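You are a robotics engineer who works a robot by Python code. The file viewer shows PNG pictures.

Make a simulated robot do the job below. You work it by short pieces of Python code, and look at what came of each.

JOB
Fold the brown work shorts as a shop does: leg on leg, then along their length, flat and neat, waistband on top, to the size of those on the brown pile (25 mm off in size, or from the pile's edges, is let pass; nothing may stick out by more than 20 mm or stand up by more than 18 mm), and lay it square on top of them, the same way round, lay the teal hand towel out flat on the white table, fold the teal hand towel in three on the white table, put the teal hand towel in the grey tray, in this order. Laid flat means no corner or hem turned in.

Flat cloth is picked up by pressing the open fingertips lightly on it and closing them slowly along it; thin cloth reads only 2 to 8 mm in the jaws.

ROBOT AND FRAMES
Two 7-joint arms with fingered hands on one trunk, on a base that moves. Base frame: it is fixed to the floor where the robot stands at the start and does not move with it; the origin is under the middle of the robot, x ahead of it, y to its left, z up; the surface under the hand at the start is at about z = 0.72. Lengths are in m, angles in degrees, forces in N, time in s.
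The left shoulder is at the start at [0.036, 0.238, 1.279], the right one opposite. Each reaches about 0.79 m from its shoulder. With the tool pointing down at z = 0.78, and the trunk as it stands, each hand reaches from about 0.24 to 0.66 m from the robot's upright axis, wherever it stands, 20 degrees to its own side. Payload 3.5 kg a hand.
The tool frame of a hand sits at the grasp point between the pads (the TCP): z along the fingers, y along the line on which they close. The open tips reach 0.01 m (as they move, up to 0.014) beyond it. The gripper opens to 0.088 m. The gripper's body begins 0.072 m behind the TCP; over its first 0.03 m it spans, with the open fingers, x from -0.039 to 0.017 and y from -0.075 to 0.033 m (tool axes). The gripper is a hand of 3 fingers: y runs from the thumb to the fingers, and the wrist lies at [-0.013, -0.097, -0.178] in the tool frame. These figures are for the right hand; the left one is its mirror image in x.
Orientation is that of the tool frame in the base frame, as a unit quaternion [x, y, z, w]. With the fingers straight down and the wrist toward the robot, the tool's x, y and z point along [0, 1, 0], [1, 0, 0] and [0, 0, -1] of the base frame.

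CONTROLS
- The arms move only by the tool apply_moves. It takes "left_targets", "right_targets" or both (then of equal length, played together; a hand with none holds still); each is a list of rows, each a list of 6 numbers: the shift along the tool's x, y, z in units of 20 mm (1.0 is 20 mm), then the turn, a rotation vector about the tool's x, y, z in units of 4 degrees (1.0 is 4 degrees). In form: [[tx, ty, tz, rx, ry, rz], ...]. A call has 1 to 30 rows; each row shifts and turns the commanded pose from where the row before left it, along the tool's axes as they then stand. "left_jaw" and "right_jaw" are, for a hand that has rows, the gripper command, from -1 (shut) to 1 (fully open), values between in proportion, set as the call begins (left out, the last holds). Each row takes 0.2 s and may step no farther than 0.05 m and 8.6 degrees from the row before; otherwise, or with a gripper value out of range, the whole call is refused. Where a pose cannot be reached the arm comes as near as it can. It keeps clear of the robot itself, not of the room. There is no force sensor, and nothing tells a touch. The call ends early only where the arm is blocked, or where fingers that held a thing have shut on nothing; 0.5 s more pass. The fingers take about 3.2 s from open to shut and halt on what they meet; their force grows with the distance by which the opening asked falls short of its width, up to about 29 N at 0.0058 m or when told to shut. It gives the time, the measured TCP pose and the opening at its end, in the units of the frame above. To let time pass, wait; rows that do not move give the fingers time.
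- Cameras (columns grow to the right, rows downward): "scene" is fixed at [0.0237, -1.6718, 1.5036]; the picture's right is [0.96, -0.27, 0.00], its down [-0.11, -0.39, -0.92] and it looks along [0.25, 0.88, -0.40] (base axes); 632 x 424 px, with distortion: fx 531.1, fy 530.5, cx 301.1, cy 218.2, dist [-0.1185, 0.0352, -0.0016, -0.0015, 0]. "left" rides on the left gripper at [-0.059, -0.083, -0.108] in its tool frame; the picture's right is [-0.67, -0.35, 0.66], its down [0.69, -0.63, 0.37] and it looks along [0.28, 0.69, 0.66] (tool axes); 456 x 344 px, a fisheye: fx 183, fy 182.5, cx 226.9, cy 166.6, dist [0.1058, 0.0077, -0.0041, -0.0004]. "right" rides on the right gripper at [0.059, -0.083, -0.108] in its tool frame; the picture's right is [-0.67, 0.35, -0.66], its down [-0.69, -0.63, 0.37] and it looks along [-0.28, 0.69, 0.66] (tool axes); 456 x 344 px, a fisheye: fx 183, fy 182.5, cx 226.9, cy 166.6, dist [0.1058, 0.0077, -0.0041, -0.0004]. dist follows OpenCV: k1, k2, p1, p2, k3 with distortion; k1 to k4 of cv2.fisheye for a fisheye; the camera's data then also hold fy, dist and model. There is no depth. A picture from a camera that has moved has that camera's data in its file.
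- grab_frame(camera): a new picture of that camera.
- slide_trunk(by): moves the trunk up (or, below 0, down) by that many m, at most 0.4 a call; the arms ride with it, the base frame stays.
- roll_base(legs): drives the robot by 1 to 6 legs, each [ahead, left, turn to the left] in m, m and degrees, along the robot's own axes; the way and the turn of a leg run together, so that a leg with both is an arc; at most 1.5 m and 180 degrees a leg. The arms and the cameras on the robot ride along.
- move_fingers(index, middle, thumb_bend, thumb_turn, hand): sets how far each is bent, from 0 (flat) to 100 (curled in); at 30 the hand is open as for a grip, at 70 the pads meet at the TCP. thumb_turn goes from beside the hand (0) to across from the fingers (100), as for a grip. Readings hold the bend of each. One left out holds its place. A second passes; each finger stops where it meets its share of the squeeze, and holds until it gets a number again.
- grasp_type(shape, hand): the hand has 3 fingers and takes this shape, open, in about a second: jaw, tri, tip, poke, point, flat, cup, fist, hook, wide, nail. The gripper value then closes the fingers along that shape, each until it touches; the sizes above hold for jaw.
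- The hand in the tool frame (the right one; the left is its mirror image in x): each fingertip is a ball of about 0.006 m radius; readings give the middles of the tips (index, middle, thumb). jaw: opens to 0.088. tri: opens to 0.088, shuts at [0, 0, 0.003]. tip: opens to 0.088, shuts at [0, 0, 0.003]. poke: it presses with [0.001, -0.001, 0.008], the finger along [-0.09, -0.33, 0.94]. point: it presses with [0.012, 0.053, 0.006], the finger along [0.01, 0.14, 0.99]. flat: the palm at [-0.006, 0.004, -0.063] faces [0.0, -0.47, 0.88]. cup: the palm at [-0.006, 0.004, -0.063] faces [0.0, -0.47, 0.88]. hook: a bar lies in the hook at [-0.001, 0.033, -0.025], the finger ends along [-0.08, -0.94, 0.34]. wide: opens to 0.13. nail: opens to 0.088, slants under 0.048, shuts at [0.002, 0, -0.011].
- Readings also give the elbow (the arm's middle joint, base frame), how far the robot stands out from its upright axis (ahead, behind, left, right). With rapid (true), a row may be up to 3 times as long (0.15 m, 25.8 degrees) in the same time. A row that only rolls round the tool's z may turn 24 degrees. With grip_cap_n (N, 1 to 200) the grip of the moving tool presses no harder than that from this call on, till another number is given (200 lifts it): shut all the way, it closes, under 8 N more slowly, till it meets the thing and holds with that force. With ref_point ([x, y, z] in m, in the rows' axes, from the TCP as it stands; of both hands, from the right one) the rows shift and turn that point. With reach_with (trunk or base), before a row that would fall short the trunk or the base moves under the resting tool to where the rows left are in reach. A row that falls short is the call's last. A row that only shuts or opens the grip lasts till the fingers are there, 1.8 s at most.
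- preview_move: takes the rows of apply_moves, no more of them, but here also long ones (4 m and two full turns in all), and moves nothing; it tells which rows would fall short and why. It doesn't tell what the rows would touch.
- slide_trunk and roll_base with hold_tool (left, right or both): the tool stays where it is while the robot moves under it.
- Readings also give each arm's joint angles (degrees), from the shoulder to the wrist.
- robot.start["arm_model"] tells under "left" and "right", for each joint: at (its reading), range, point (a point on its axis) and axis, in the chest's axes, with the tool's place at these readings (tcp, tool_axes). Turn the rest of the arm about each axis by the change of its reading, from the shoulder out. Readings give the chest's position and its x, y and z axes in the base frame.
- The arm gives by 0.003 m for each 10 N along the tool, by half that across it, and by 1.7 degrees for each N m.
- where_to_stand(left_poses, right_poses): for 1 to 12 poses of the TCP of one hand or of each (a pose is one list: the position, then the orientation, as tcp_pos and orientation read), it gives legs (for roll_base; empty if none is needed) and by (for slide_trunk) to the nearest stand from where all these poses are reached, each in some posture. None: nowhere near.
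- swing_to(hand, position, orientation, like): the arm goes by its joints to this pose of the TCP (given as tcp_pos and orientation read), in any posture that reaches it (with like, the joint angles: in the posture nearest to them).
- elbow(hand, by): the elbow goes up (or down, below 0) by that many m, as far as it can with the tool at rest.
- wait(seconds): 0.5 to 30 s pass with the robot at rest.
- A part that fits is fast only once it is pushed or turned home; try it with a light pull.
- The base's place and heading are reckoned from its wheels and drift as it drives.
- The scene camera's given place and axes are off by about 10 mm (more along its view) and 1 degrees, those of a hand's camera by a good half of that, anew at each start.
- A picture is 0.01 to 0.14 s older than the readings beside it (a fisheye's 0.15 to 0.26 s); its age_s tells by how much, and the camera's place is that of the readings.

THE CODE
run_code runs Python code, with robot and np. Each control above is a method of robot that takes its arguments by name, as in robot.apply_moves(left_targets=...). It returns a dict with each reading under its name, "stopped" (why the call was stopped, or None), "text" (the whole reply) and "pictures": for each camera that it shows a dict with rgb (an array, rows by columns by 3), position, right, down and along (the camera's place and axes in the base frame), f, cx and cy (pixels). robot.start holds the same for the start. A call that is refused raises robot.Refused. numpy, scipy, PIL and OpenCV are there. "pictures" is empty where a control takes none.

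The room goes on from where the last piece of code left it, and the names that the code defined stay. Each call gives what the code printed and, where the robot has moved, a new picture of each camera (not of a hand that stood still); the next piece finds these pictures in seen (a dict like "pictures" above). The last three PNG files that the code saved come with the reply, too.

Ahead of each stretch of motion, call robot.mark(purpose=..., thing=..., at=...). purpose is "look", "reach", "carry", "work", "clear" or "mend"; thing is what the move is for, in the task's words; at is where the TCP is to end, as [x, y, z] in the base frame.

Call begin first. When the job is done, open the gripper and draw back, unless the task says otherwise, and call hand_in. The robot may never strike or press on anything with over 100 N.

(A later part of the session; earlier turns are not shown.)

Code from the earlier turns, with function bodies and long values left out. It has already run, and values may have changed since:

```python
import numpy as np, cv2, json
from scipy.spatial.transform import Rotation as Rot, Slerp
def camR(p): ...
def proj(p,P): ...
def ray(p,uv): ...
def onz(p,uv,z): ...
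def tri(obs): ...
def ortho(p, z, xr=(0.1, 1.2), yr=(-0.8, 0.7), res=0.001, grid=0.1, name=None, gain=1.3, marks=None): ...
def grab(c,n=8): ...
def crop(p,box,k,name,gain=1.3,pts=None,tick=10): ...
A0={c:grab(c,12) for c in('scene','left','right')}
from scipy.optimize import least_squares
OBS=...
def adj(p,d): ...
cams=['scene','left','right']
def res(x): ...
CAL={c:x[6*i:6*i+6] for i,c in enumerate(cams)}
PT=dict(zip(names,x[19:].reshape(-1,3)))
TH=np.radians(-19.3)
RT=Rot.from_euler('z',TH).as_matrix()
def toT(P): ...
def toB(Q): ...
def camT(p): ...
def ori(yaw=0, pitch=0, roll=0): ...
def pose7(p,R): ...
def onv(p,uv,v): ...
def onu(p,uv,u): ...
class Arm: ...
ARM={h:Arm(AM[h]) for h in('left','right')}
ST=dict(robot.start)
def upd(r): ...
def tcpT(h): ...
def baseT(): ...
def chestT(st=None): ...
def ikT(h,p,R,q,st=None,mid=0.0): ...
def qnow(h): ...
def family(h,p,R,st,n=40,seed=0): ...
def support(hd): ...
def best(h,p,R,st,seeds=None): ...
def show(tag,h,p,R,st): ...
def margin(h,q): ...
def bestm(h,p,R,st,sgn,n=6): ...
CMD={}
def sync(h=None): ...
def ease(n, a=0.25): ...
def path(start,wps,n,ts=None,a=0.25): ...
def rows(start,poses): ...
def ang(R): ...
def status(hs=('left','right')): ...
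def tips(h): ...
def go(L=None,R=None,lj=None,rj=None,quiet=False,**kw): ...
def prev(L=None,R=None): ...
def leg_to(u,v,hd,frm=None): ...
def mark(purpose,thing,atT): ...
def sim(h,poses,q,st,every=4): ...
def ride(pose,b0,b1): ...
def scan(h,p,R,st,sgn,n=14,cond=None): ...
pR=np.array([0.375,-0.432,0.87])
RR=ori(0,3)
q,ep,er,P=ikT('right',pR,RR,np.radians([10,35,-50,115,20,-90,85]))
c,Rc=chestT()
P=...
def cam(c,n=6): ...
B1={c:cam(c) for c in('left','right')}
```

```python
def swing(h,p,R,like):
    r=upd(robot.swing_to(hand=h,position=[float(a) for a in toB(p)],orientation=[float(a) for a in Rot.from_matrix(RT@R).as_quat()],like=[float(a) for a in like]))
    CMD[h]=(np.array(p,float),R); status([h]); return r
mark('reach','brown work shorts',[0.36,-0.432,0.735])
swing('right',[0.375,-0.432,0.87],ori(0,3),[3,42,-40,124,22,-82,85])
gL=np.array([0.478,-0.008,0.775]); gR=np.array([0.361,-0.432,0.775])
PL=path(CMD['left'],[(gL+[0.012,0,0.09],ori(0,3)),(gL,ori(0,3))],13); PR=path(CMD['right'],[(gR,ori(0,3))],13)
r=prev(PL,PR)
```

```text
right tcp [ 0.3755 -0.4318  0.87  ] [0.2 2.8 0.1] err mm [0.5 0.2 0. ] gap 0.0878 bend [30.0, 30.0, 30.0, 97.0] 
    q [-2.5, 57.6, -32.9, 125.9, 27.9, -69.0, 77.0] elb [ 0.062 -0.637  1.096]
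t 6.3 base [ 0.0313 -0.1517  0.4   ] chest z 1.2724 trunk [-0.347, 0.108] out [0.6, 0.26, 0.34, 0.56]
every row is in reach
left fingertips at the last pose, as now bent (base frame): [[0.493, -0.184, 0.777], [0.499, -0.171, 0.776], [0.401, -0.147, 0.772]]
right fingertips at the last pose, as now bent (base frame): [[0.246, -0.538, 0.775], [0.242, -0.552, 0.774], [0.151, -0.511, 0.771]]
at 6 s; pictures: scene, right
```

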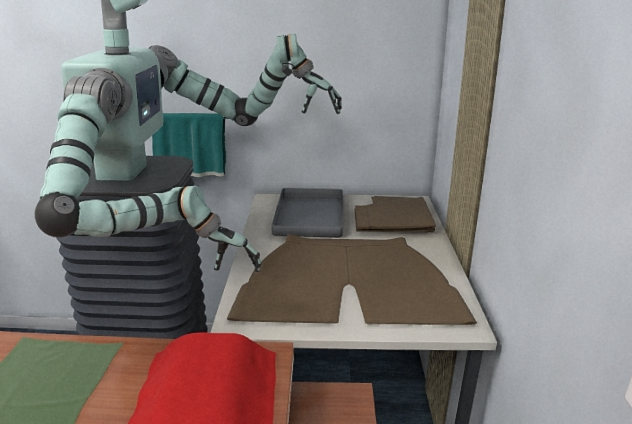

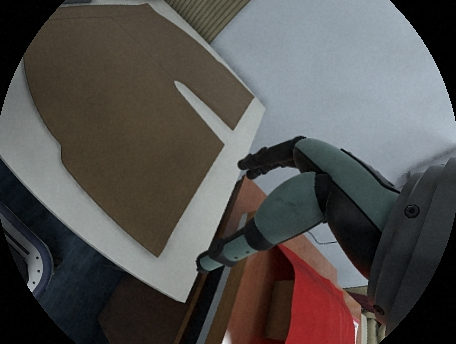

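```python
B2r=cam('right')
mark('reach','brown work shorts',[0.478,-0.008,0.735])
gL=np.array([0.478,-0.008,0.762]); gR=np.array([0.361,-0.432,0.762])
PL=path(CMD['left'],[(gL+[0.012,0,0.09],ori(0,3)),(gL,ori(0,3))],13); PR=path(CMD['right'],[(gR,ori(0,3))],13)
go(PL,PR,lj=0.4,rj=0.4)
for h in('left','right'): print(h,ST[h+'_fingertips'],'\n',tips(h))
B3={c:cam(c) for c in('left','right')}
for c in B3: crop(B3[c],(100,90,380,344),5,c+'.png',1.5,pts=proj(B3[c],tips(c)),tick=20)
```

```text
left tcp [ 0.4777 -0.0056  0.7633] [ 0.1  2.9 -0.1] err mm [-0.3  2.4  1.3] gap 0.0624 bend [42.0, 42.0, 41.0, 99.0] 
    q [17.1, 23.3, -43.2, 86.4, 12.9, -63.7, 71.9] elb [0.155 0.185 1.003]
right tcp [ 0.3609 -0.4319  0.7615] [ 0.2  2.8 -0. ] err mm [-0.1  0.1 -0.5] gap 0.0622 bend [42.0, 42.0, 41.0, 99.0] 
    q [-5.2, 47.2, -38.7, 106.8, 9.1, -51.2, 73.6] elb [ 0.044 -0.6    1.053]
t 10.0 base [ 0.0313 -0.1517  0.4   ] chest z 1.2719 trunk [-0.347, 0.108] out [0.51, 0.26, 0.41, 0.53]
left [[-0.0039, 0.0369, 0.0026], [0.0101, 0.0365, 0.0025], [0.0, -0.0388, 0.0024]] 
 [[ 0.5147 -0.0095  0.7626]
 [ 0.5143  0.0045  0.7626]
 [ 0.4391 -0.0057  0.7589]]
right [[0.0051, 0.038, 0.0031], [-0.0083, 0.0363, 0.0029], [0.0002, -0.0374, 0.004]] 
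 [[ 0.399  -0.4266  0.7603]
 [ 0.3974 -0.44    0.7604]
 [ 0.3238 -0.4318  0.7557]]
at 10 s; pictures: scene, right, left, left.png, right.png
```

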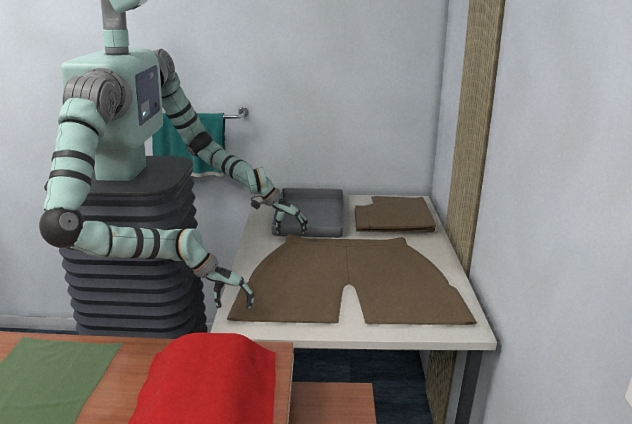

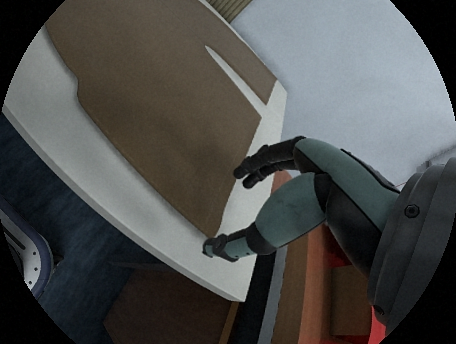

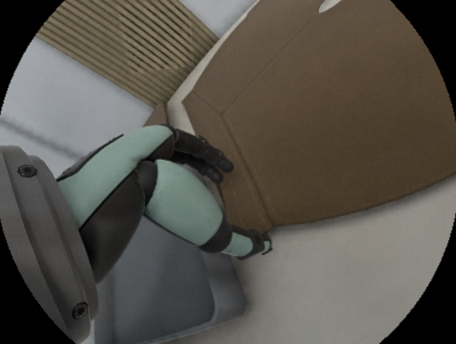

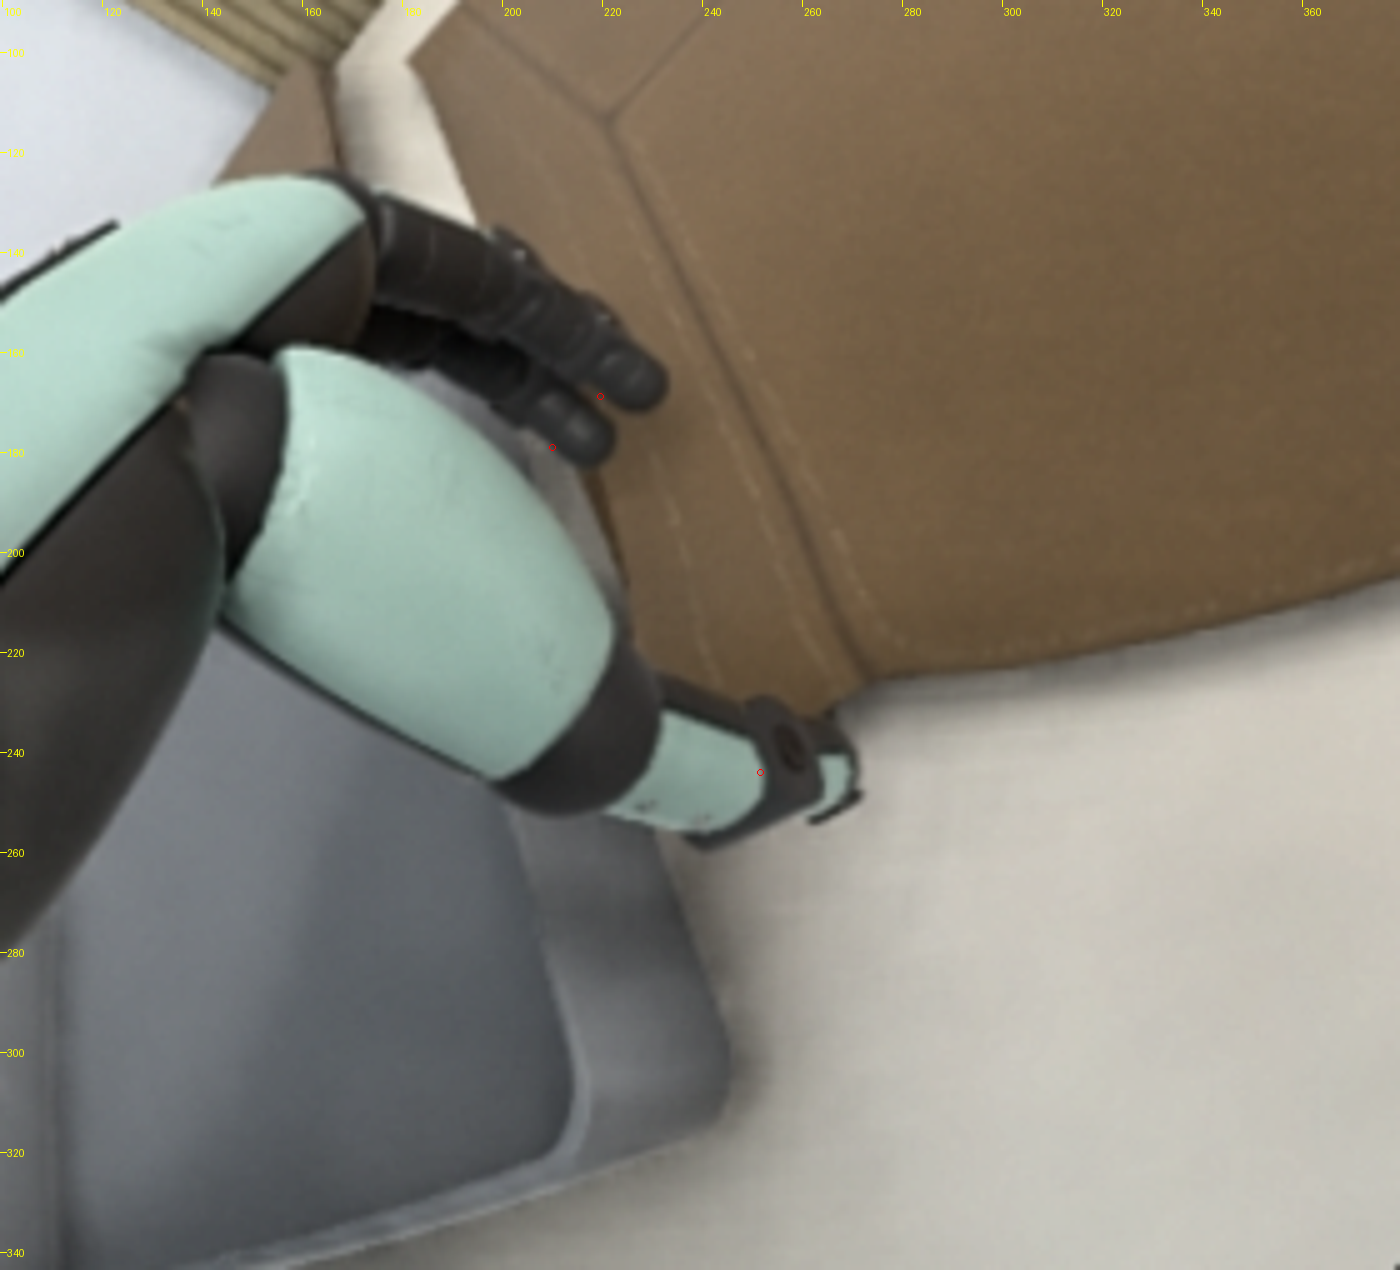

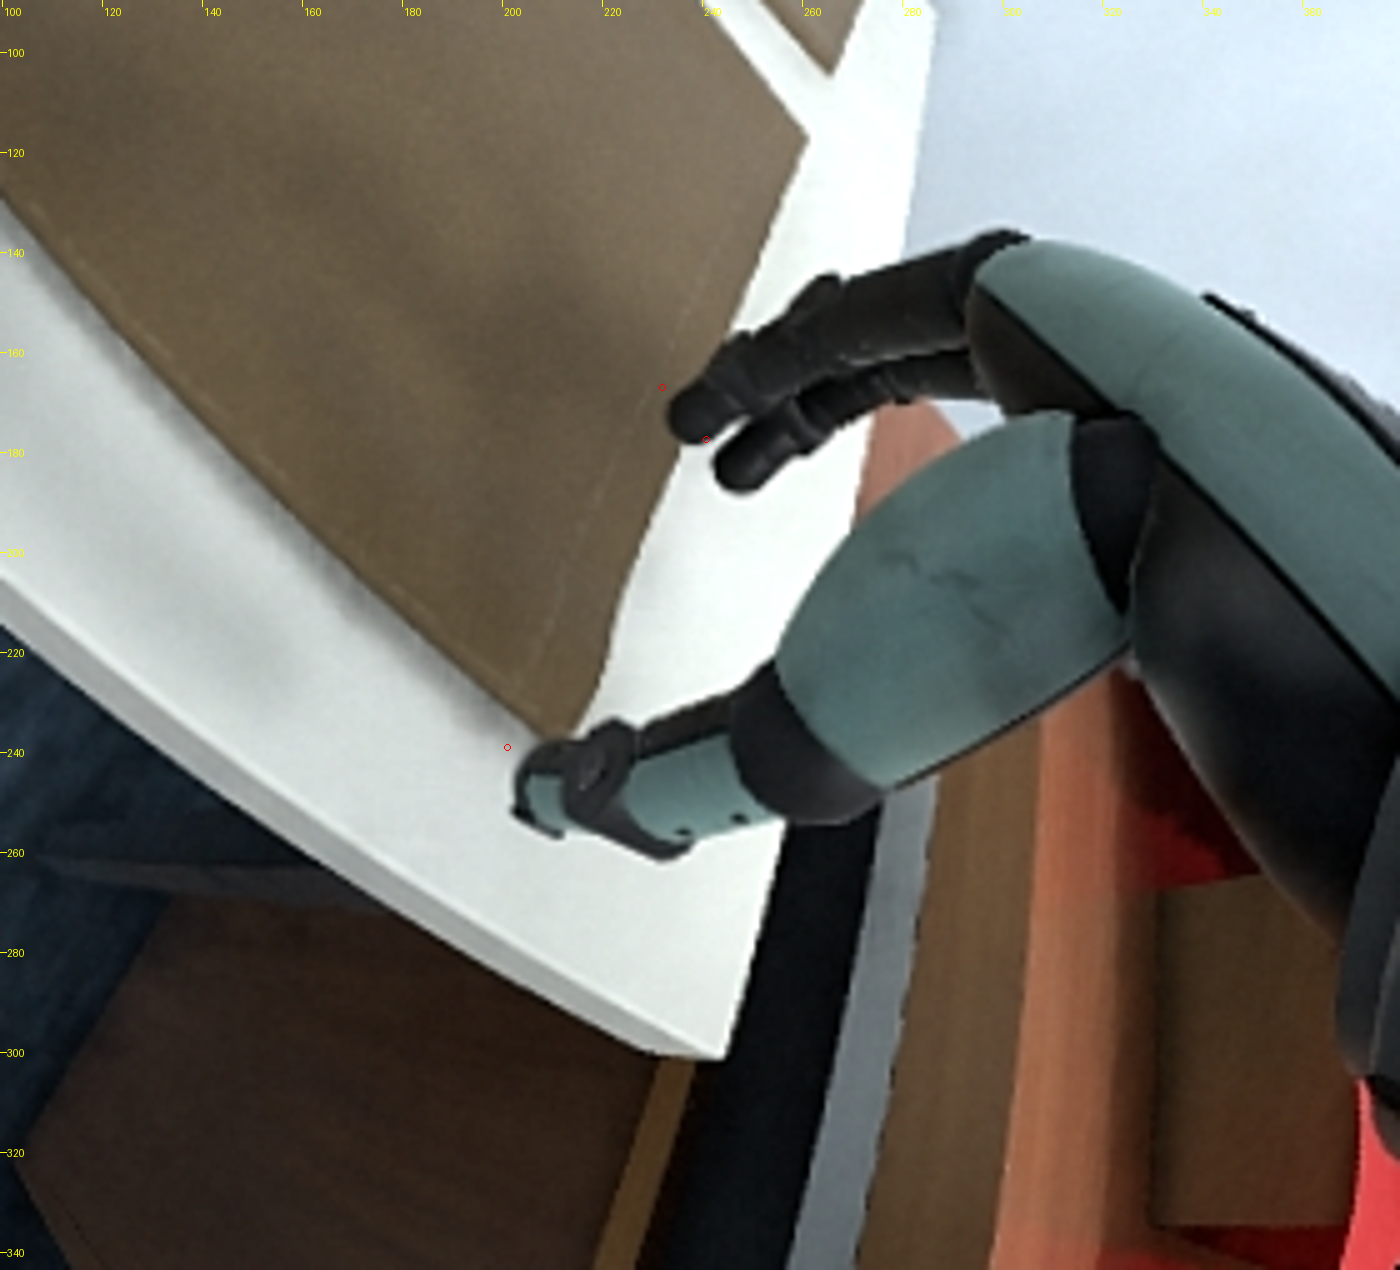

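```python
crop(B2r,(40,60,290,320),6,'a.png',1.5,tick=10)
crop(B3['right'],(40,20,310,150),6,'b.png',1.5,tick=10)
crop(B1['right'],(0,130,230,330),7,'c.png',1.5,tick=10)
```

```text
at 10 s; pictures: a.png, b.png, c.png
```

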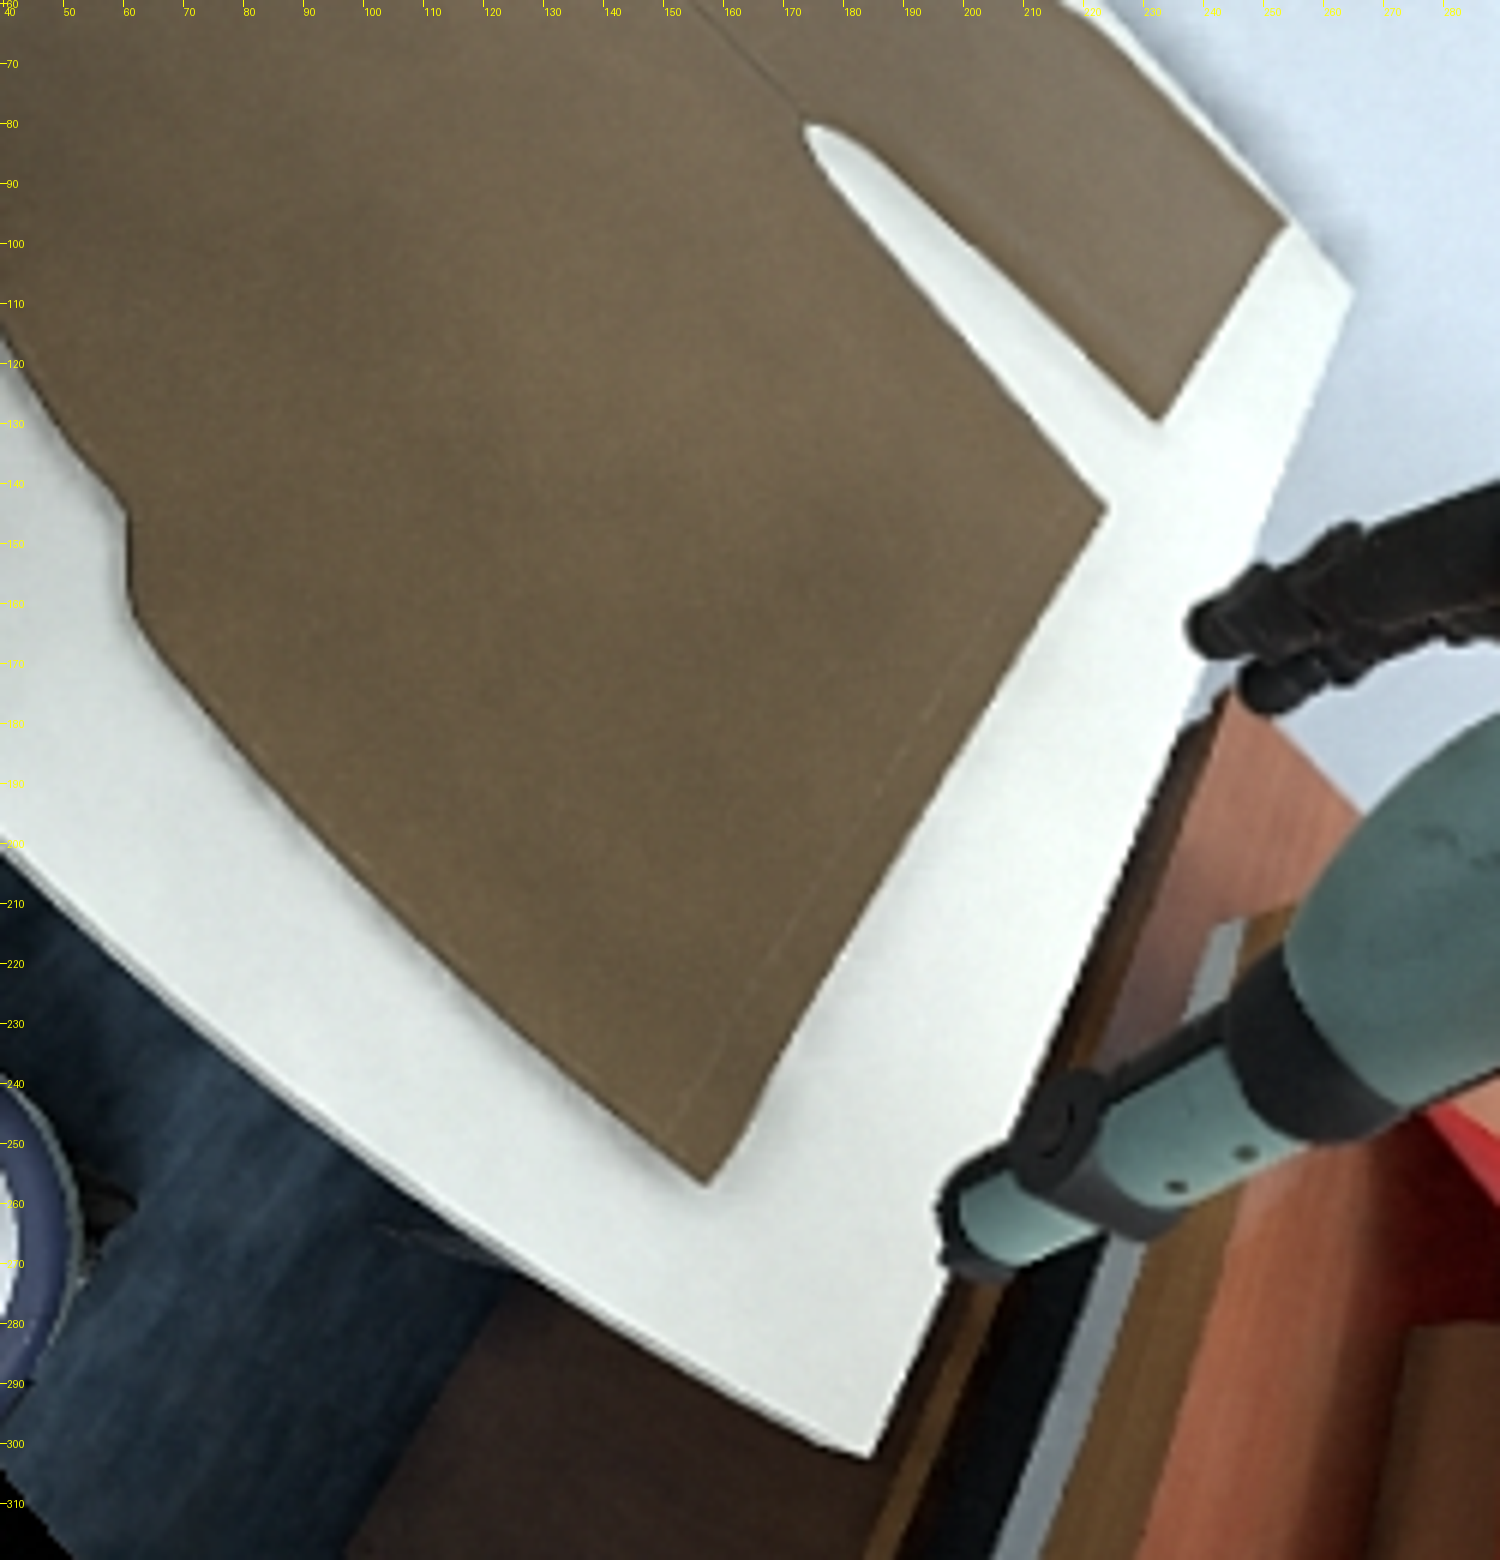

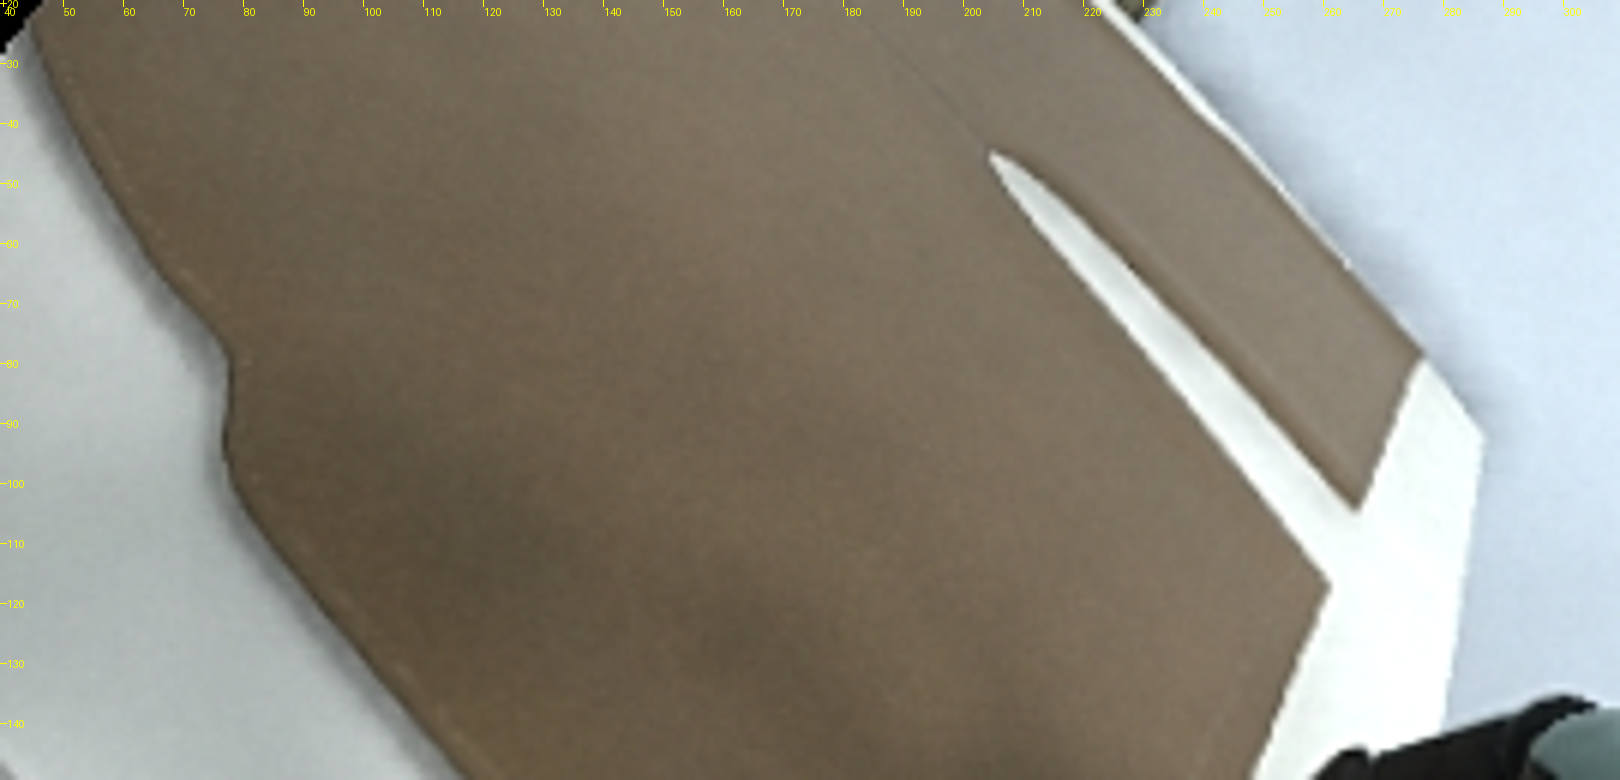

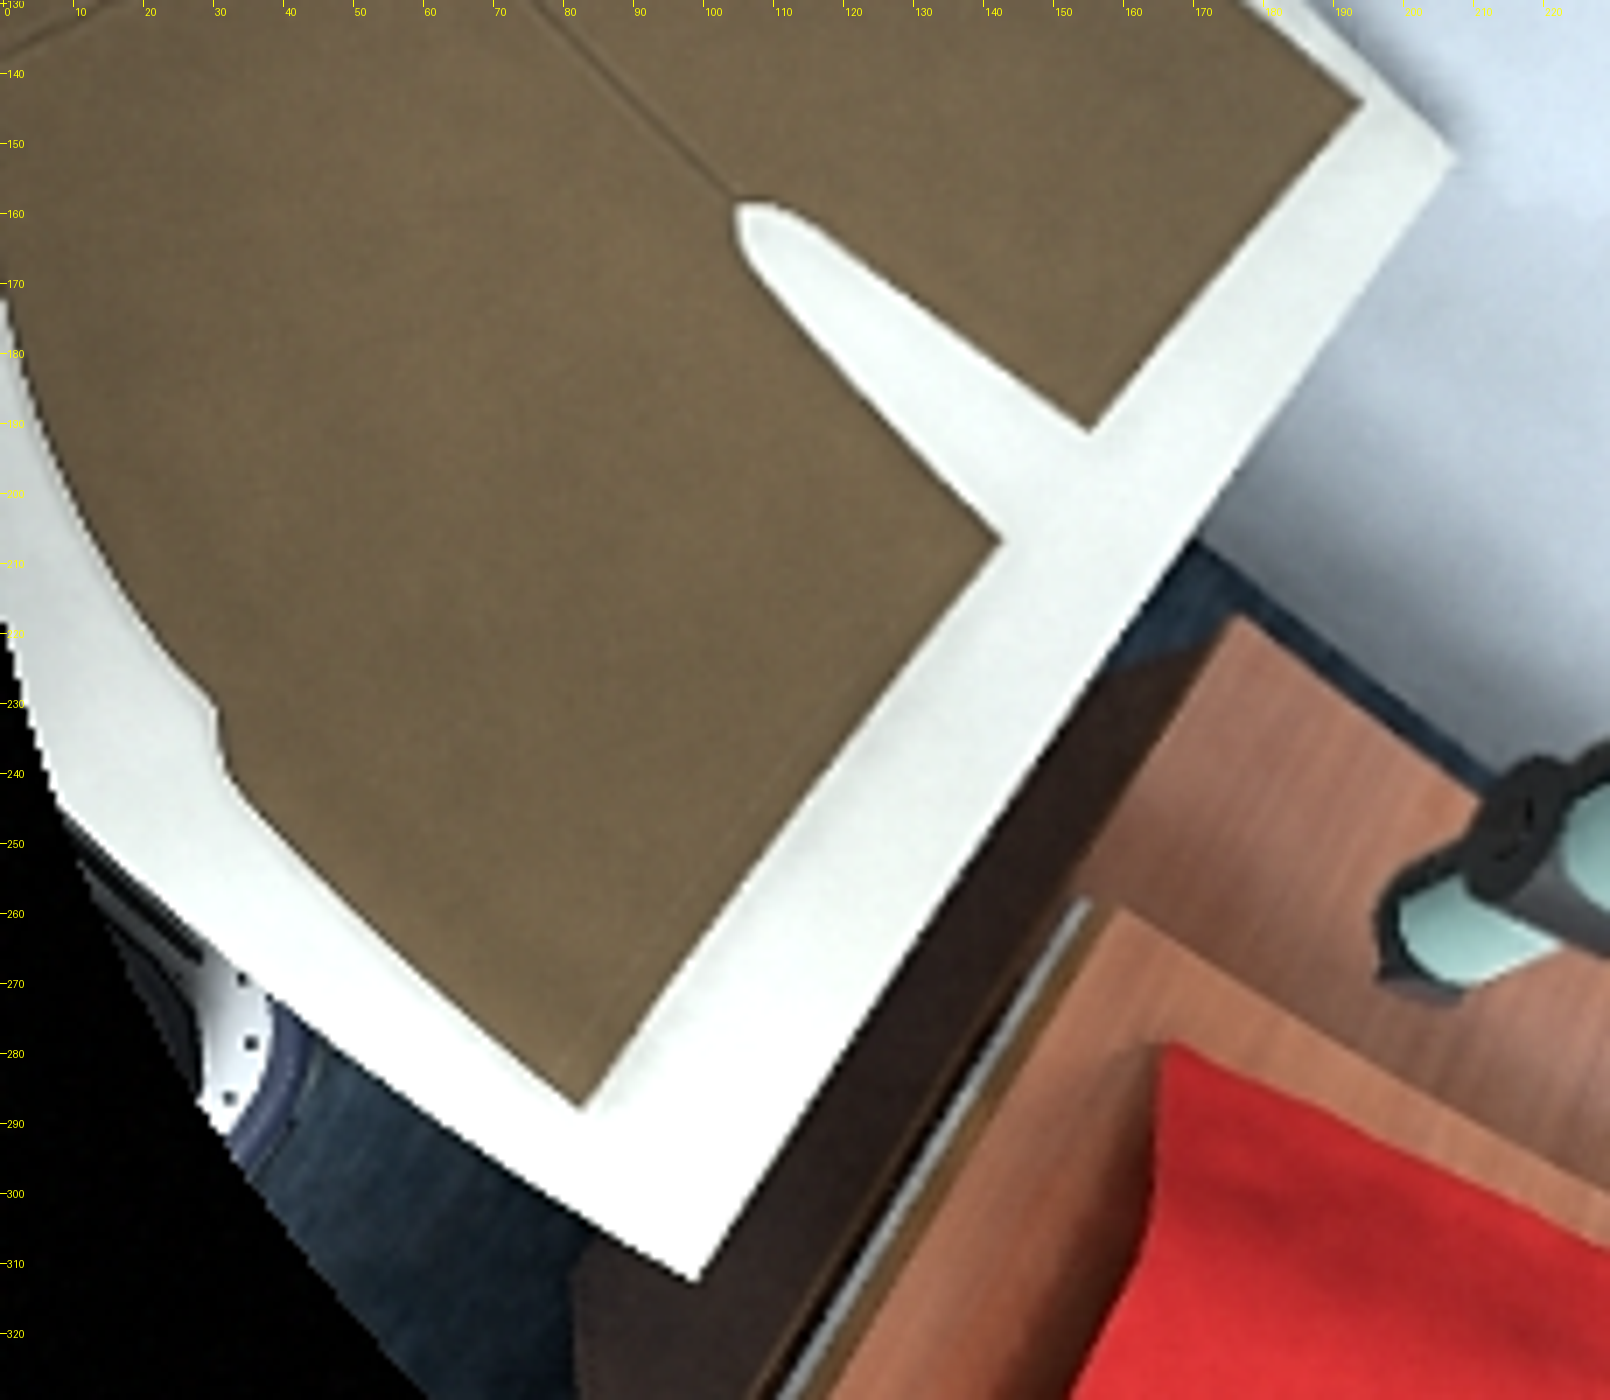

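```python
def cp(X,Y,x0,y0,k): return (X/k+x0-0.5,Y/k+y0-0.5)
def fo(p,c,r,xt,yl,res,z): return tuple(proj(p,[xt-r*res,yl-c*res,z]))
V={}
for c in cams: V[c+'0']=dict(raw=A0[c],cam=c,st=0,obs={k:OBS[k][c] for k in OBS if c in OBS[k]})
V['scene0']['obs'].update(hNo=(226.5,317.8),hFo=(476.5,322.2))
o={k:cp(*v,0,130,7) for k,v in dict(crotch=(738,205),hNi=(1003,541),hFi=(1091,434),hNo=(583,1112),hFo=(1365,101),nN=(216,705),tNR=(697,1283),tFR=(1457,155)).items()}
o.update({k:fo(B1['right'],*v,1.05,0.15,0.0008,0.724) for k,v in dict(T=(232,493),nF=(512,128),wF=(147,240)).items()})
V['r1']=dict(raw=B1['right']['raw'],cam='right',st=1,obs=o)
V['l1']=dict(raw=B1['left']['raw'],cam='left',st=1,obs={k:fo(B1['left'],*v,1.05,0.45,0.0008,0.724) for k,v in dict(T=(606,493),crotch=(893,491),hNi=(1134,532),hFi=(1133,445),hFo=(1135,85),nF=(893,130),wF=(528,243),wS=(583,742),pWR=(465,436)).items()})
V['r2']=dict(raw=B2r['raw'],cam='right',st=1,obs={k:cp(*v,40,60,6) for k,v in dict(crotch=(805,124),hNi=(1110,509),hFi=(1160,425),hFo=(1291,222),hNo=(707,1189),nN=(128,512),tNR=(871,1459),tFR=(1355,292)).items()})
o={k:cp(*v,40,20,6) for k,v in dict(crotch=(990,151),hNi=(1332,586),hFi=(1358,515),hFo=(1425,356),nN=(231,360),tFR=(1485,438)).items()}; o['tNR']=(244.3,301.1)
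V['r3']=dict(raw=B3['right']['raw'],cam='right',st=1,obs=o,known=[(toB(tips('right')[0]),(238.9,172.7)),(toB(tips('right')[1]),(247.9,182.3))])
V['l3']=dict(raw=B3['left']['raw'],cam='left',st=1,obs=dict(T=(221.1,113.9),wF=(181.1,101.9),wS=(273.9,225.5)),known=[(toB(tips('left')[0]),(227.5,166.5)),(toB(tips('left')[1]),(217.1,177.1))])
V['right0']['obs']['wS']=cp(572,1270,0,60,8)
def drift(p,d):
    Rz=Rot.from_euler('z',d[2]).as_matrix(); q=dict(p); q['position']=Rz@p['position']+[d[0],d[1],0]
    for k in('right','down','along'): q[k]=Rz@p[k]
    return q
names=sorted({k for v in V.values() for k in v['obs']})
X0=np.array([tri([(adj(v['raw'],CAL[v['cam']]),v['obs'][k]) for v in V.values() if k in v['obs']])[0] for k in names])
def res(x,verbose=False):
    r=[];P=dict(zip(names,x[22:].reshape(-1,3))); zt=x[18]
    for n,v in V.items():
        i=cams.index(v['cam']); C=adj(v['raw'],x[6*i:6*i+6])
        for X,uv in v.get('known',[]):
            e=proj(C,X)-uv; r+=list(e/1.2)
            if verbose: print(n,'tip',e)
        if v['st']: C=drift(C,x[19:22])
        ks=list(v['obs']); e=proj(C,np.array([P[k] for k in ks]))-np.array([v['obs'][k] for k in ks])
        if verbose: print(n,dict(zip(ks,np.round(e,1).tolist())))
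        r+=list((e/np.array([1.3 if k[0] in'yn' else 0.6 for k in ks])[:,None]).ravel())
    for k in names:
        if k[0]=='t': r.append((P[k][2]-zt)/0.001)
    r+=list(x[0:3]/[0.008,0.008,0.015])+list(x[3:6]/np.radians(0.8))
    for o in(6,12): r+=list(x[o:o+3]/0.006)+list(x[o+3:o+6]/np.radians(0.5))
    r.append((zt-0.72)/0.005); r+=list(x[19:22]/[0.005,0.005,0.01])
    return np.array(r)
sol=least_squares(res,np.r_[np.concatenate([CAL[c] for c in cams]),0.72,0,0,0,X0.ravel()],loss='soft_l1')
x=sol.x; res(x,True); print(sol.cost,'zt',x[18],'drift',x[19:21],np.degrees(x[21]))
CAL={c:x[6*i:6*i+6] for i,c in enumerate(cams)}
for c in cams: print(c,CAL[c][:3],np.degrees(CAL[c][3:]))
PT=dict(zip(names,x[22:].reshape(-1,3))); DR=x[19:22].copy()
def true2odo(Pb): return (np.asarray(Pb)-[DR[0],DR[1],0])@Rot.from_euler('z',DR[2]).as_matrix()
for k in names: print(k,'true',toT(PT[k]),'odo',toT(true2odo(PT[k])))
```

```text
scene0 {'tNL': [0.2, -0.2], 'tFL': [-0.2, 0.1], 'tFR': [0.1, -0.1], 'T': [0.1, -0.2], 'wF': [0.2, 0.2], 'wN': [-0.0, 0.2], 'pWR': [0.7, -0.4], 'pWL': [-0.1, 0.1], 'pFR': [-0.4, 0.3], 'pFL': [-0.1, 0.1], 'yFL': [0.2, -0.1], 'yFR': [-0.5, 0.1], 'yNR': [-0.1, 0.2], 'yNL': [0.4, 0.4], 'crotch': [0.2, 0.0], 'hNi': [-0.4, 0.1], 'hFi': [0.2, -0.2], 'nN': [0.2, -0.1], 'nF': [-0.1, -0.1], 'hNo': [-0.4, 0.1], 'hFo': [-0.0, -0.1]}
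left0 {'tNL': [0.1, 0.1], 'tFL': [-0.0, 0.1], 'T': [-0.2, 0.3], 'wF': [0.3, -0.5], 'wN': [0.3, 0.1], 'pWR': [0.1, 0.3], 'pFR': [-0.1, -0.0], 'pFL': [-0.1, -0.1], 'yFL': [0.1, 0.0], 'yFR': [-0.1, -0.1], 'yNR': [0.1, -0.1], 'yNL': [0.3, 0.1]}
right0 {'tFL': [0.4, -0.1], 'T': [-0.1, -0.1], 'wF': [-0.0, -0.3], 'wN': [0.1, -0.4], 'pWR': [-0.6, -0.1], 'pWL': [0.1, -0.1], 'pFR': [0.5, -0.2], 'pFL': [-0.0, -0.0], 'yFL': [-0.2, -0.0], 'yFR': [0.3, -0.1], 'yNR': [-0.0, -0.2], 'yNL': [-0.2, -0.5], 'crotch': [0.3, 0.2], 'hNi': [0.2, -0.1], 'hFi': [0.2, 0.2], 'nN': [-0.1, -0.5], 'nF': [0.1, -0.3], 'wS': [-0.1, 0.5]}
r1 {'crotch': [-0.1, 0.1], 'hNi': [0.4, 0.3], 'hFi': [0.0, 0.0], 'hNo': [-0.2, -0.0], 'hFo': [0.3, 0.4], 'nN': [-0.0, 0.2], 'tNR': [-0.0, -0.2], 'tFR': [0.3, 0.4], 'T': [-0.0, -0.6], 'nF': [0.1, 0.4], 'wF': [-0.2, -0.0]}
l1 {'T': [0.4, -0.0], 'crotch': [-0.0, 0.1], 'hNi': [-0.3, 0.1], 'hFi': [-0.1, 0.2], 'hFo': [-0.2, -0.0], 'nF': [-0.1, 0.1], 'wF': [-0.0, 0.3], 'wS': [-0.2, -0.3], 'pWR': [0.3, -0.5]}
r2 {'crotch': [0.0, -0.0], 'hNi': [-0.1, 0.2], 'hFi': [-0.1, 0.4], 'hFo': [-0.3, 0.2], 'hNo': [0.1, -0.2], 'nN': [-0.1, 0.6], 'tNR': [-0.0, -0.3], 'tFR': [-0.4, 0.4]}
r3 tip [-0.0765 -0.0216]
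r3 tip [-0.6726  0.4852]
r3 {'crotch': [-0.1, -0.1], 'hNi': [-0.0, -0.5], 'hFi': [0.0, -0.1], 'hFo': [0.1, -0.2], 'nN': [0.1, -0.3], 'tFR': [-0.4, -0.2], 'tNR': [0.1, 0.3]}
l3 tip [-0.7457 -0.1145]
l3 tip [-0.2148 -0.2402]
l3 {'T': [0.2, -0.2], 'wF': [0.0, 0.0], 'wS': [-0.1, 0.1]}
15.590632807294538 zt 0.7201816041629494 drift [ 0.002  -0.0014] -0.6304027145161076
scene [-0.0003 -0.0058  0.0067] [ 0.399  -1.0005 -0.581 ]
left [-0.0056  0.0016  0.0041] [ 0.6952  0.096  -0.3503]
right [-0.0059 -0.0055 -0.005 ] [-0.0045 -0.1358 -0.0826]
T true [ 0.6564 -0.0344  0.7268] odo [ 0.6544 -0.0266  0.7268]
crotch true [ 0.6564 -0.2628  0.7237] odo [ 0.6569 -0.255   0.7237]
hFi true [ 0.6901 -0.4531  0.725 ] odo [ 0.6927 -0.4449  0.725 ]
hFo true [ 0.9719 -0.4536  0.73  ] odo [ 0.9744 -0.4423  0.73  ]
hNi true [ 0.6213 -0.4534  0.7249] odo [ 0.6239 -0.4459  0.7249]
hNo true [ 0.3389 -0.4514  0.7293] odo [ 0.3415 -0.4471  0.7293]
nF true [ 0.9408 -0.2641  0.7278] odo [ 0.9413 -0.2532  0.7278]
nN true [ 0.3705 -0.2615  0.7247] odo [ 0.371  -0.2568  0.7247]
pFL true [0.9683 0.3514 0.7474] odo [0.962  0.3626 0.7474]
pFR true [0.9642 0.0793 0.751 ] odo [0.9609 0.0905 0.751 ]
pWL true [0.7009 0.2659 0.7445] odo [0.6956 0.2742 0.7445]
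pWR true [0.699  0.0731 0.7412] odo [0.6958 0.0814 0.7412]
tFL true [1.0079 0.4374 0.7201] odo [1.0007 0.4491 0.7201]
tFR true [ 1.0051 -0.5231  0.7205] odo [ 1.0085 -0.5115  0.7205]
tNL true [0.3051 0.4374 0.72  ] odo [0.2979 0.4414 0.72  ]
tNR true [ 0.3065 -0.5224  0.7201] odo [ 0.3099 -0.5184  0.7201]
wF true [0.8531 0.0263 0.7309] odo [0.8505 0.0363 0.7309]
wN true [0.4637 0.0256 0.7391] odo [0.4611 0.0313 0.7391]
wS true [ 0.4595 -0.0131  0.7288] odo [ 0.4573 -0.0074  0.7288]
yFL true [0.658  0.3901 0.7606] odo [0.6513 0.3979 0.7606]
yFR true [0.6452 0.0373 0.763 ] odo [0.6424 0.045  0.763 ]
yNL true [0.4224 0.3978 0.7608] odo [0.4156 0.403  0.7608]
yNR true [0.4116 0.0446 0.7628] odo [0.4087 0.0497 0.7628]
at 10 s; pictures: none, as the robot has not moved
```

```python
ODO=DR.copy()
def _Ro(): return Rot.from_euler('z',ODO[2]).as_matrix()
def o2T(P): return (np.asarray(P,float)@_Ro().T+[ODO[0],ODO[1],0])@RT
def T2o(Q): return (np.asarray(Q,float)@RT.T-[ODO[0],ODO[1],0])@_Ro()
def Ro2T(): return RT.T@_Ro()
def tcpT(h): return o2T(ST[h+'_tcp_pos']), Ro2T()@Rot.from_quat(ST[h+'_orientation']).as_matrix()
def baseT():
    b=ST['robot x, y, heading']; q=o2T([b[0],b[1],0]); return np.array([q[0],q[1],b[2]+np.degrees(ODO[2]-TH)])
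_chestT=chestT
def chestT(st=None):
    if st is None: return o2T(ST['chest position']), Ro2T()@np.array(ST['chest axes']).T
    return _chestT(st)
def mkcam(p,c):
    q=adj(p,CAL[c])
    if c!='scene': q=drift(q,ODO)
    q=camT(q); q['raw']=p; q['name']=c; return q
def cam(c,n=6): return mkcam(grab(c,n),c)
def mark(purpose,thing,atT): robot.mark(purpose=purpose,thing=thing,at=[float(round(a,3)) for a in T2o(atT)])
def swing(h,p,R,like):
    r=upd(robot.swing_to(hand=h,position=[float(a) for a in T2o(p)],orientation=[float(a) for a in Rot.from_matrix(Ro2T().T@R).as_quat()],like=[float(a) for a in like]))
    CMD[h]=(np.array(p,float),R); status([h]); return r
def status(hs=('left','right')):
    for h in hs:
        p,R=tcpT(h)
        print(h,'tcp',p,ang(R),'err mm',np.round((p-CMD[h][0])*1e3,1),'gap',ST[h+'_finger_gap'],'bend',ST[h+'_bend'],'\n    q',ST[h+'_joint angles'],'elb',np.round(o2T(ST[h+'_elbow']),3))
    print('t',ST['time'],'base',baseT(),'chest z',ST['chest position'][2],'trunk',ST['trunk travel left (down, up)'],'out',ST['stands out'])
LM={k:toT(v) for k,v in PT.items()}
sync()
gL=np.array([0.477,-0.002,0.731]); gR=np.array([0.357,-0.425,0.731])
mark('reach','brown work shorts',gR)
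PL=path(CMD['left'],[(gL+[0,0,0.012],ori(0,3)),(gL,ori(0,3))],6); PR=path(CMD['right'],[(gR+[0,0,0.012],ori(0,3)),(gR,ori(0,3))],6)
go(PL,PR)
for h in('left','right'): print(h,ST[h+'_fingertips'],'\n',tips(h))
def look(cs=('left','right'),box=(130,100,340,300),k=5,n=4,gain=1.5):
    out={}
    for c in cs:
        out[c]=cam(c,n); crop(out[c],box,k,c+'.png',gain,tick=20)
    return out
B4=look()
```

```text
left tcp [ 0.4775 -0.0024  0.732 ] [ 0.   3.3 -0.1] err mm [ 0.5 -0.4  1. ] gap 0.0625 bend [42.0, 42.0, 41.0, 99.0] 
    q [16.8, 22.4, -44.4, 79.6, 7.7, -56.3, 72.9] elb [0.156 0.178 1.001]
right tcp [ 0.3566 -0.4252  0.7317] [-0.4  3.2  0.1] err mm [-0.4 -0.2  0.7] gap 0.0622 bend [42.0, 42.0, 41.0, 99.0] 
    q [-4.4, 43.0, -40.9, 100.4, 2.7, -47.3, 75.0] elb [ 0.041 -0.585  1.039]
t 11.5 base [ 0.0319 -0.1526 -0.2304] chest z 1.2724 trunk [-0.347, 0.108] out [0.5, 0.26, 0.41, 0.51]
left [[-0.0039, 0.0369, 0.0026], [0.0101, 0.0365, 0.0025], [0.0, -0.0388, 0.0024]] 
 [[ 0.5145 -0.0063  0.7315]
 [ 0.5141  0.0077  0.7316]
 [ 0.4389 -0.0024  0.7274]]
right [[0.0051, 0.038, 0.0031], [-0.0083, 0.0363, 0.0029], [0.0002, -0.0374, 0.004]] 
 [[ 0.3947 -0.4203  0.7307]
 [ 0.3929 -0.4337  0.7308]
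 [ 0.3195 -0.4247  0.7256]]
at 11 s; pictures: scene, right, left, left.png, right.png
```

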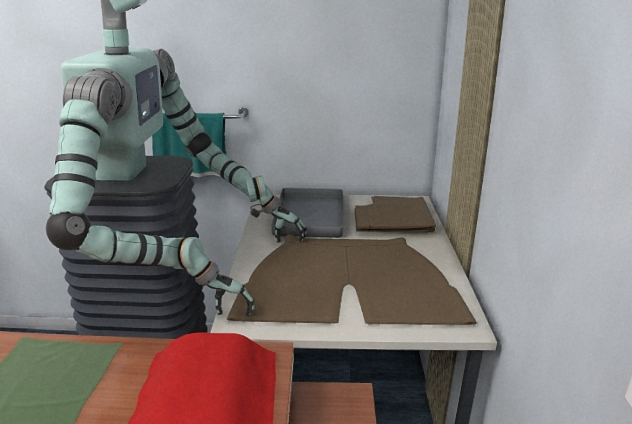

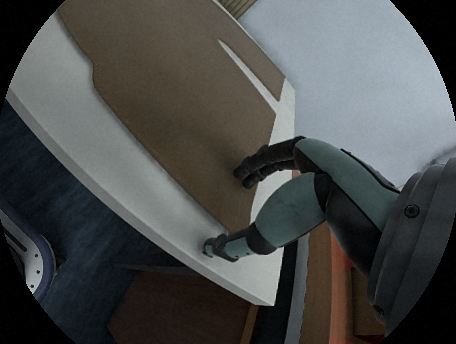

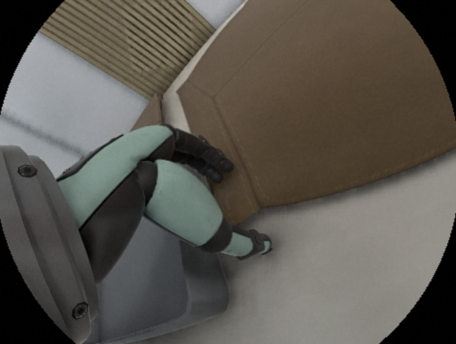

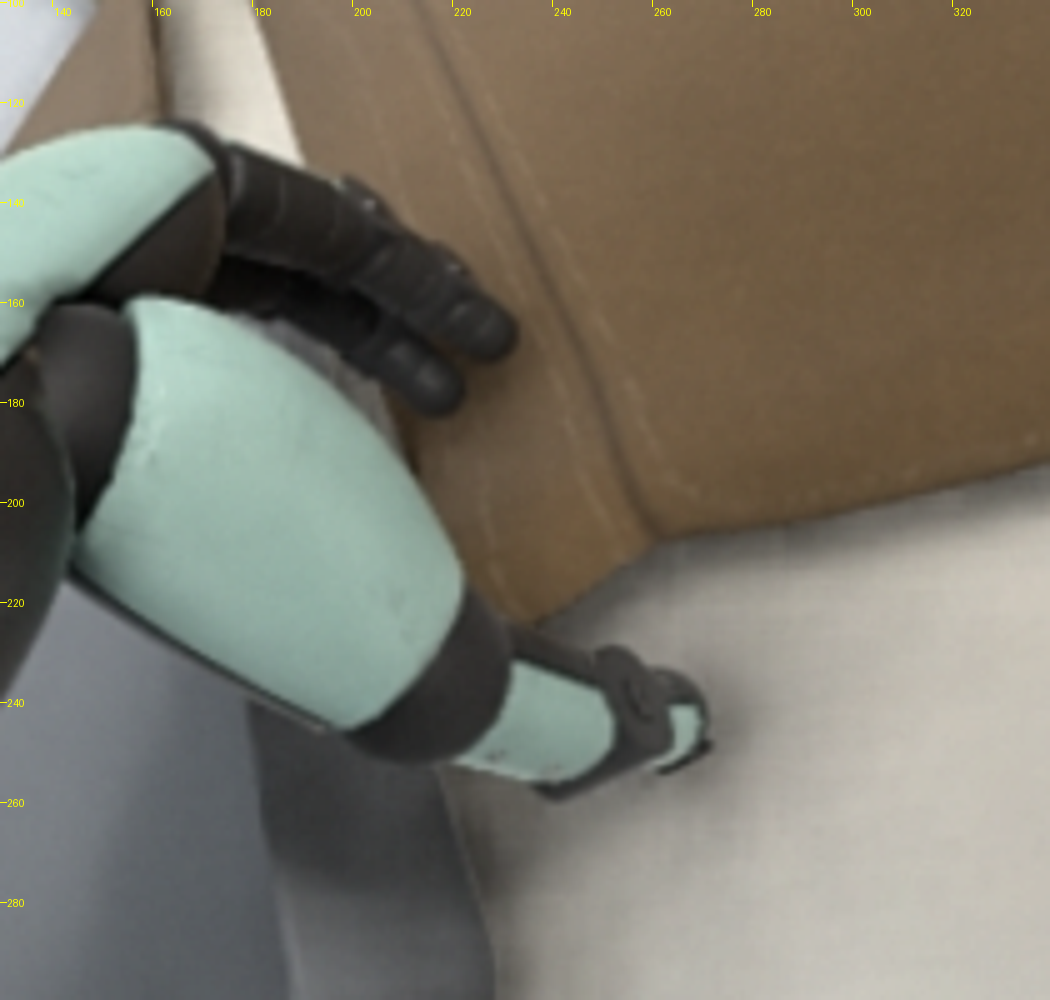

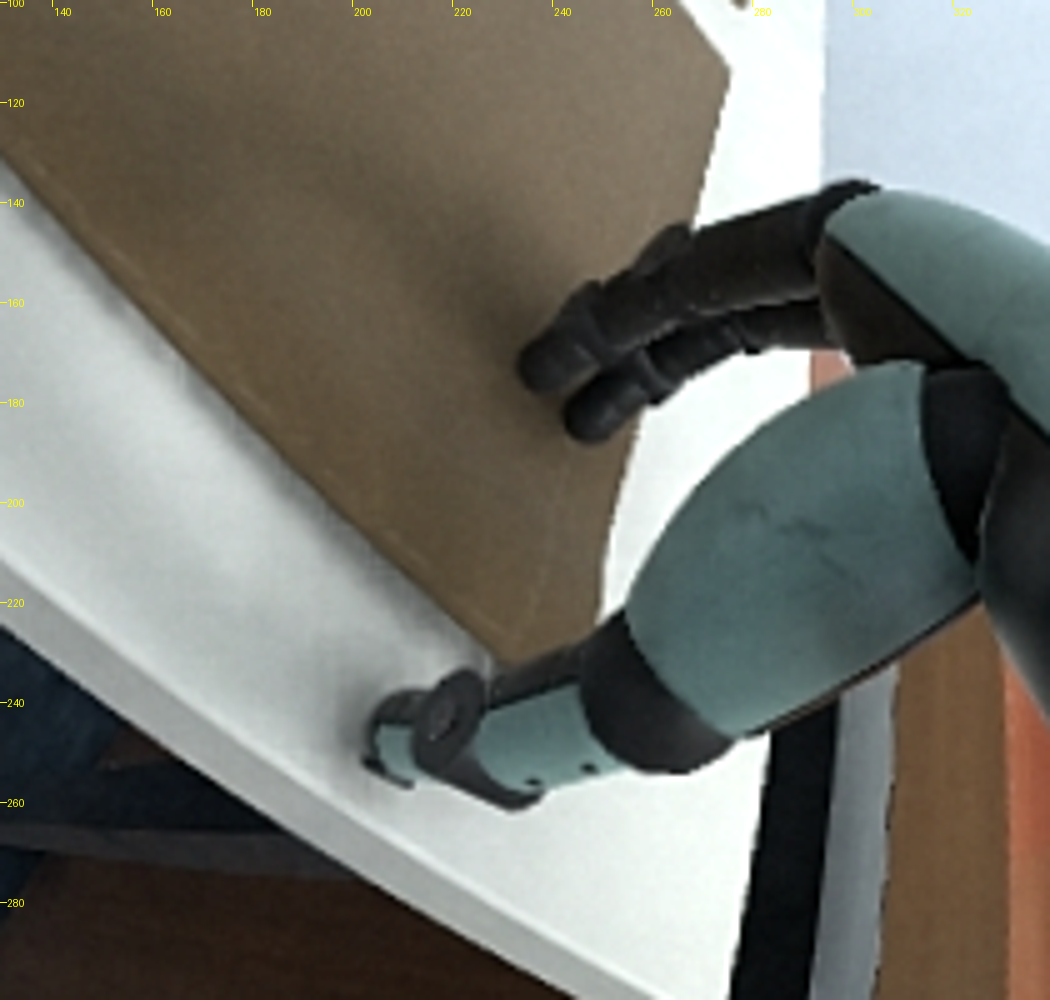

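```python
gL[2]=0.729; gR[2]=0.7295
go([(gL.copy(),ori(0,3))]*7,[(gR.copy(),ori(0,3))]*7,lj=-0.4,rj=-0.4)
for h in('left','right'): print(h,ST[h+'_fingertips'],'\n',tips(h))
B5=look()
```

```text
left tcp [ 0.4772 -0.0026  0.7311] [ 0.   3.5 -0.1] err mm [ 0.2 -0.6  2.1] gap 0.0102 bend [71.0, 70.0, 63.0, 100.0] 
    q [16.7, 22.3, -44.5, 79.4, 7.2, -56.0, 73.1] elb [0.156 0.178 1.001]
right tcp [ 0.357  -0.4247  0.7312] [-0.4  3.3  0.1] err mm [0.  0.3 1.7] gap 0.025 bend [57.0, 58.0, 59.0, 100.0] 
    q [-4.3, 42.8, -40.9, 100.2, 2.6, -47.2, 75.0] elb [ 0.042 -0.584  1.038]
t 13.3 base [ 0.0319 -0.1526 -0.2304] chest z 1.2724 trunk [-0.347, 0.108] out [0.48, 0.26, 0.41, 0.51]
left [[-0.0052, 0.0054, 0.0024], [0.0087, 0.0068, 0.0013], [-0.0009, -0.0098, 0.0009]] 
 [[ 0.4827 -0.0078  0.729 ]
 [ 0.484   0.0061  0.7302]
 [ 0.4674 -0.0035  0.7296]]
right [[0.0051, 0.0197, 0.0032], [-0.0084, 0.019, 0.004], [0.0004, -0.0179, 0.0022]] 
 [[ 0.3769 -0.4197  0.7291]
 [ 0.3762 -0.4332  0.7283]
 [ 0.3393 -0.4242  0.728 ]]
at 13 s; pictures: scene, right, left, left.png, right.png
```

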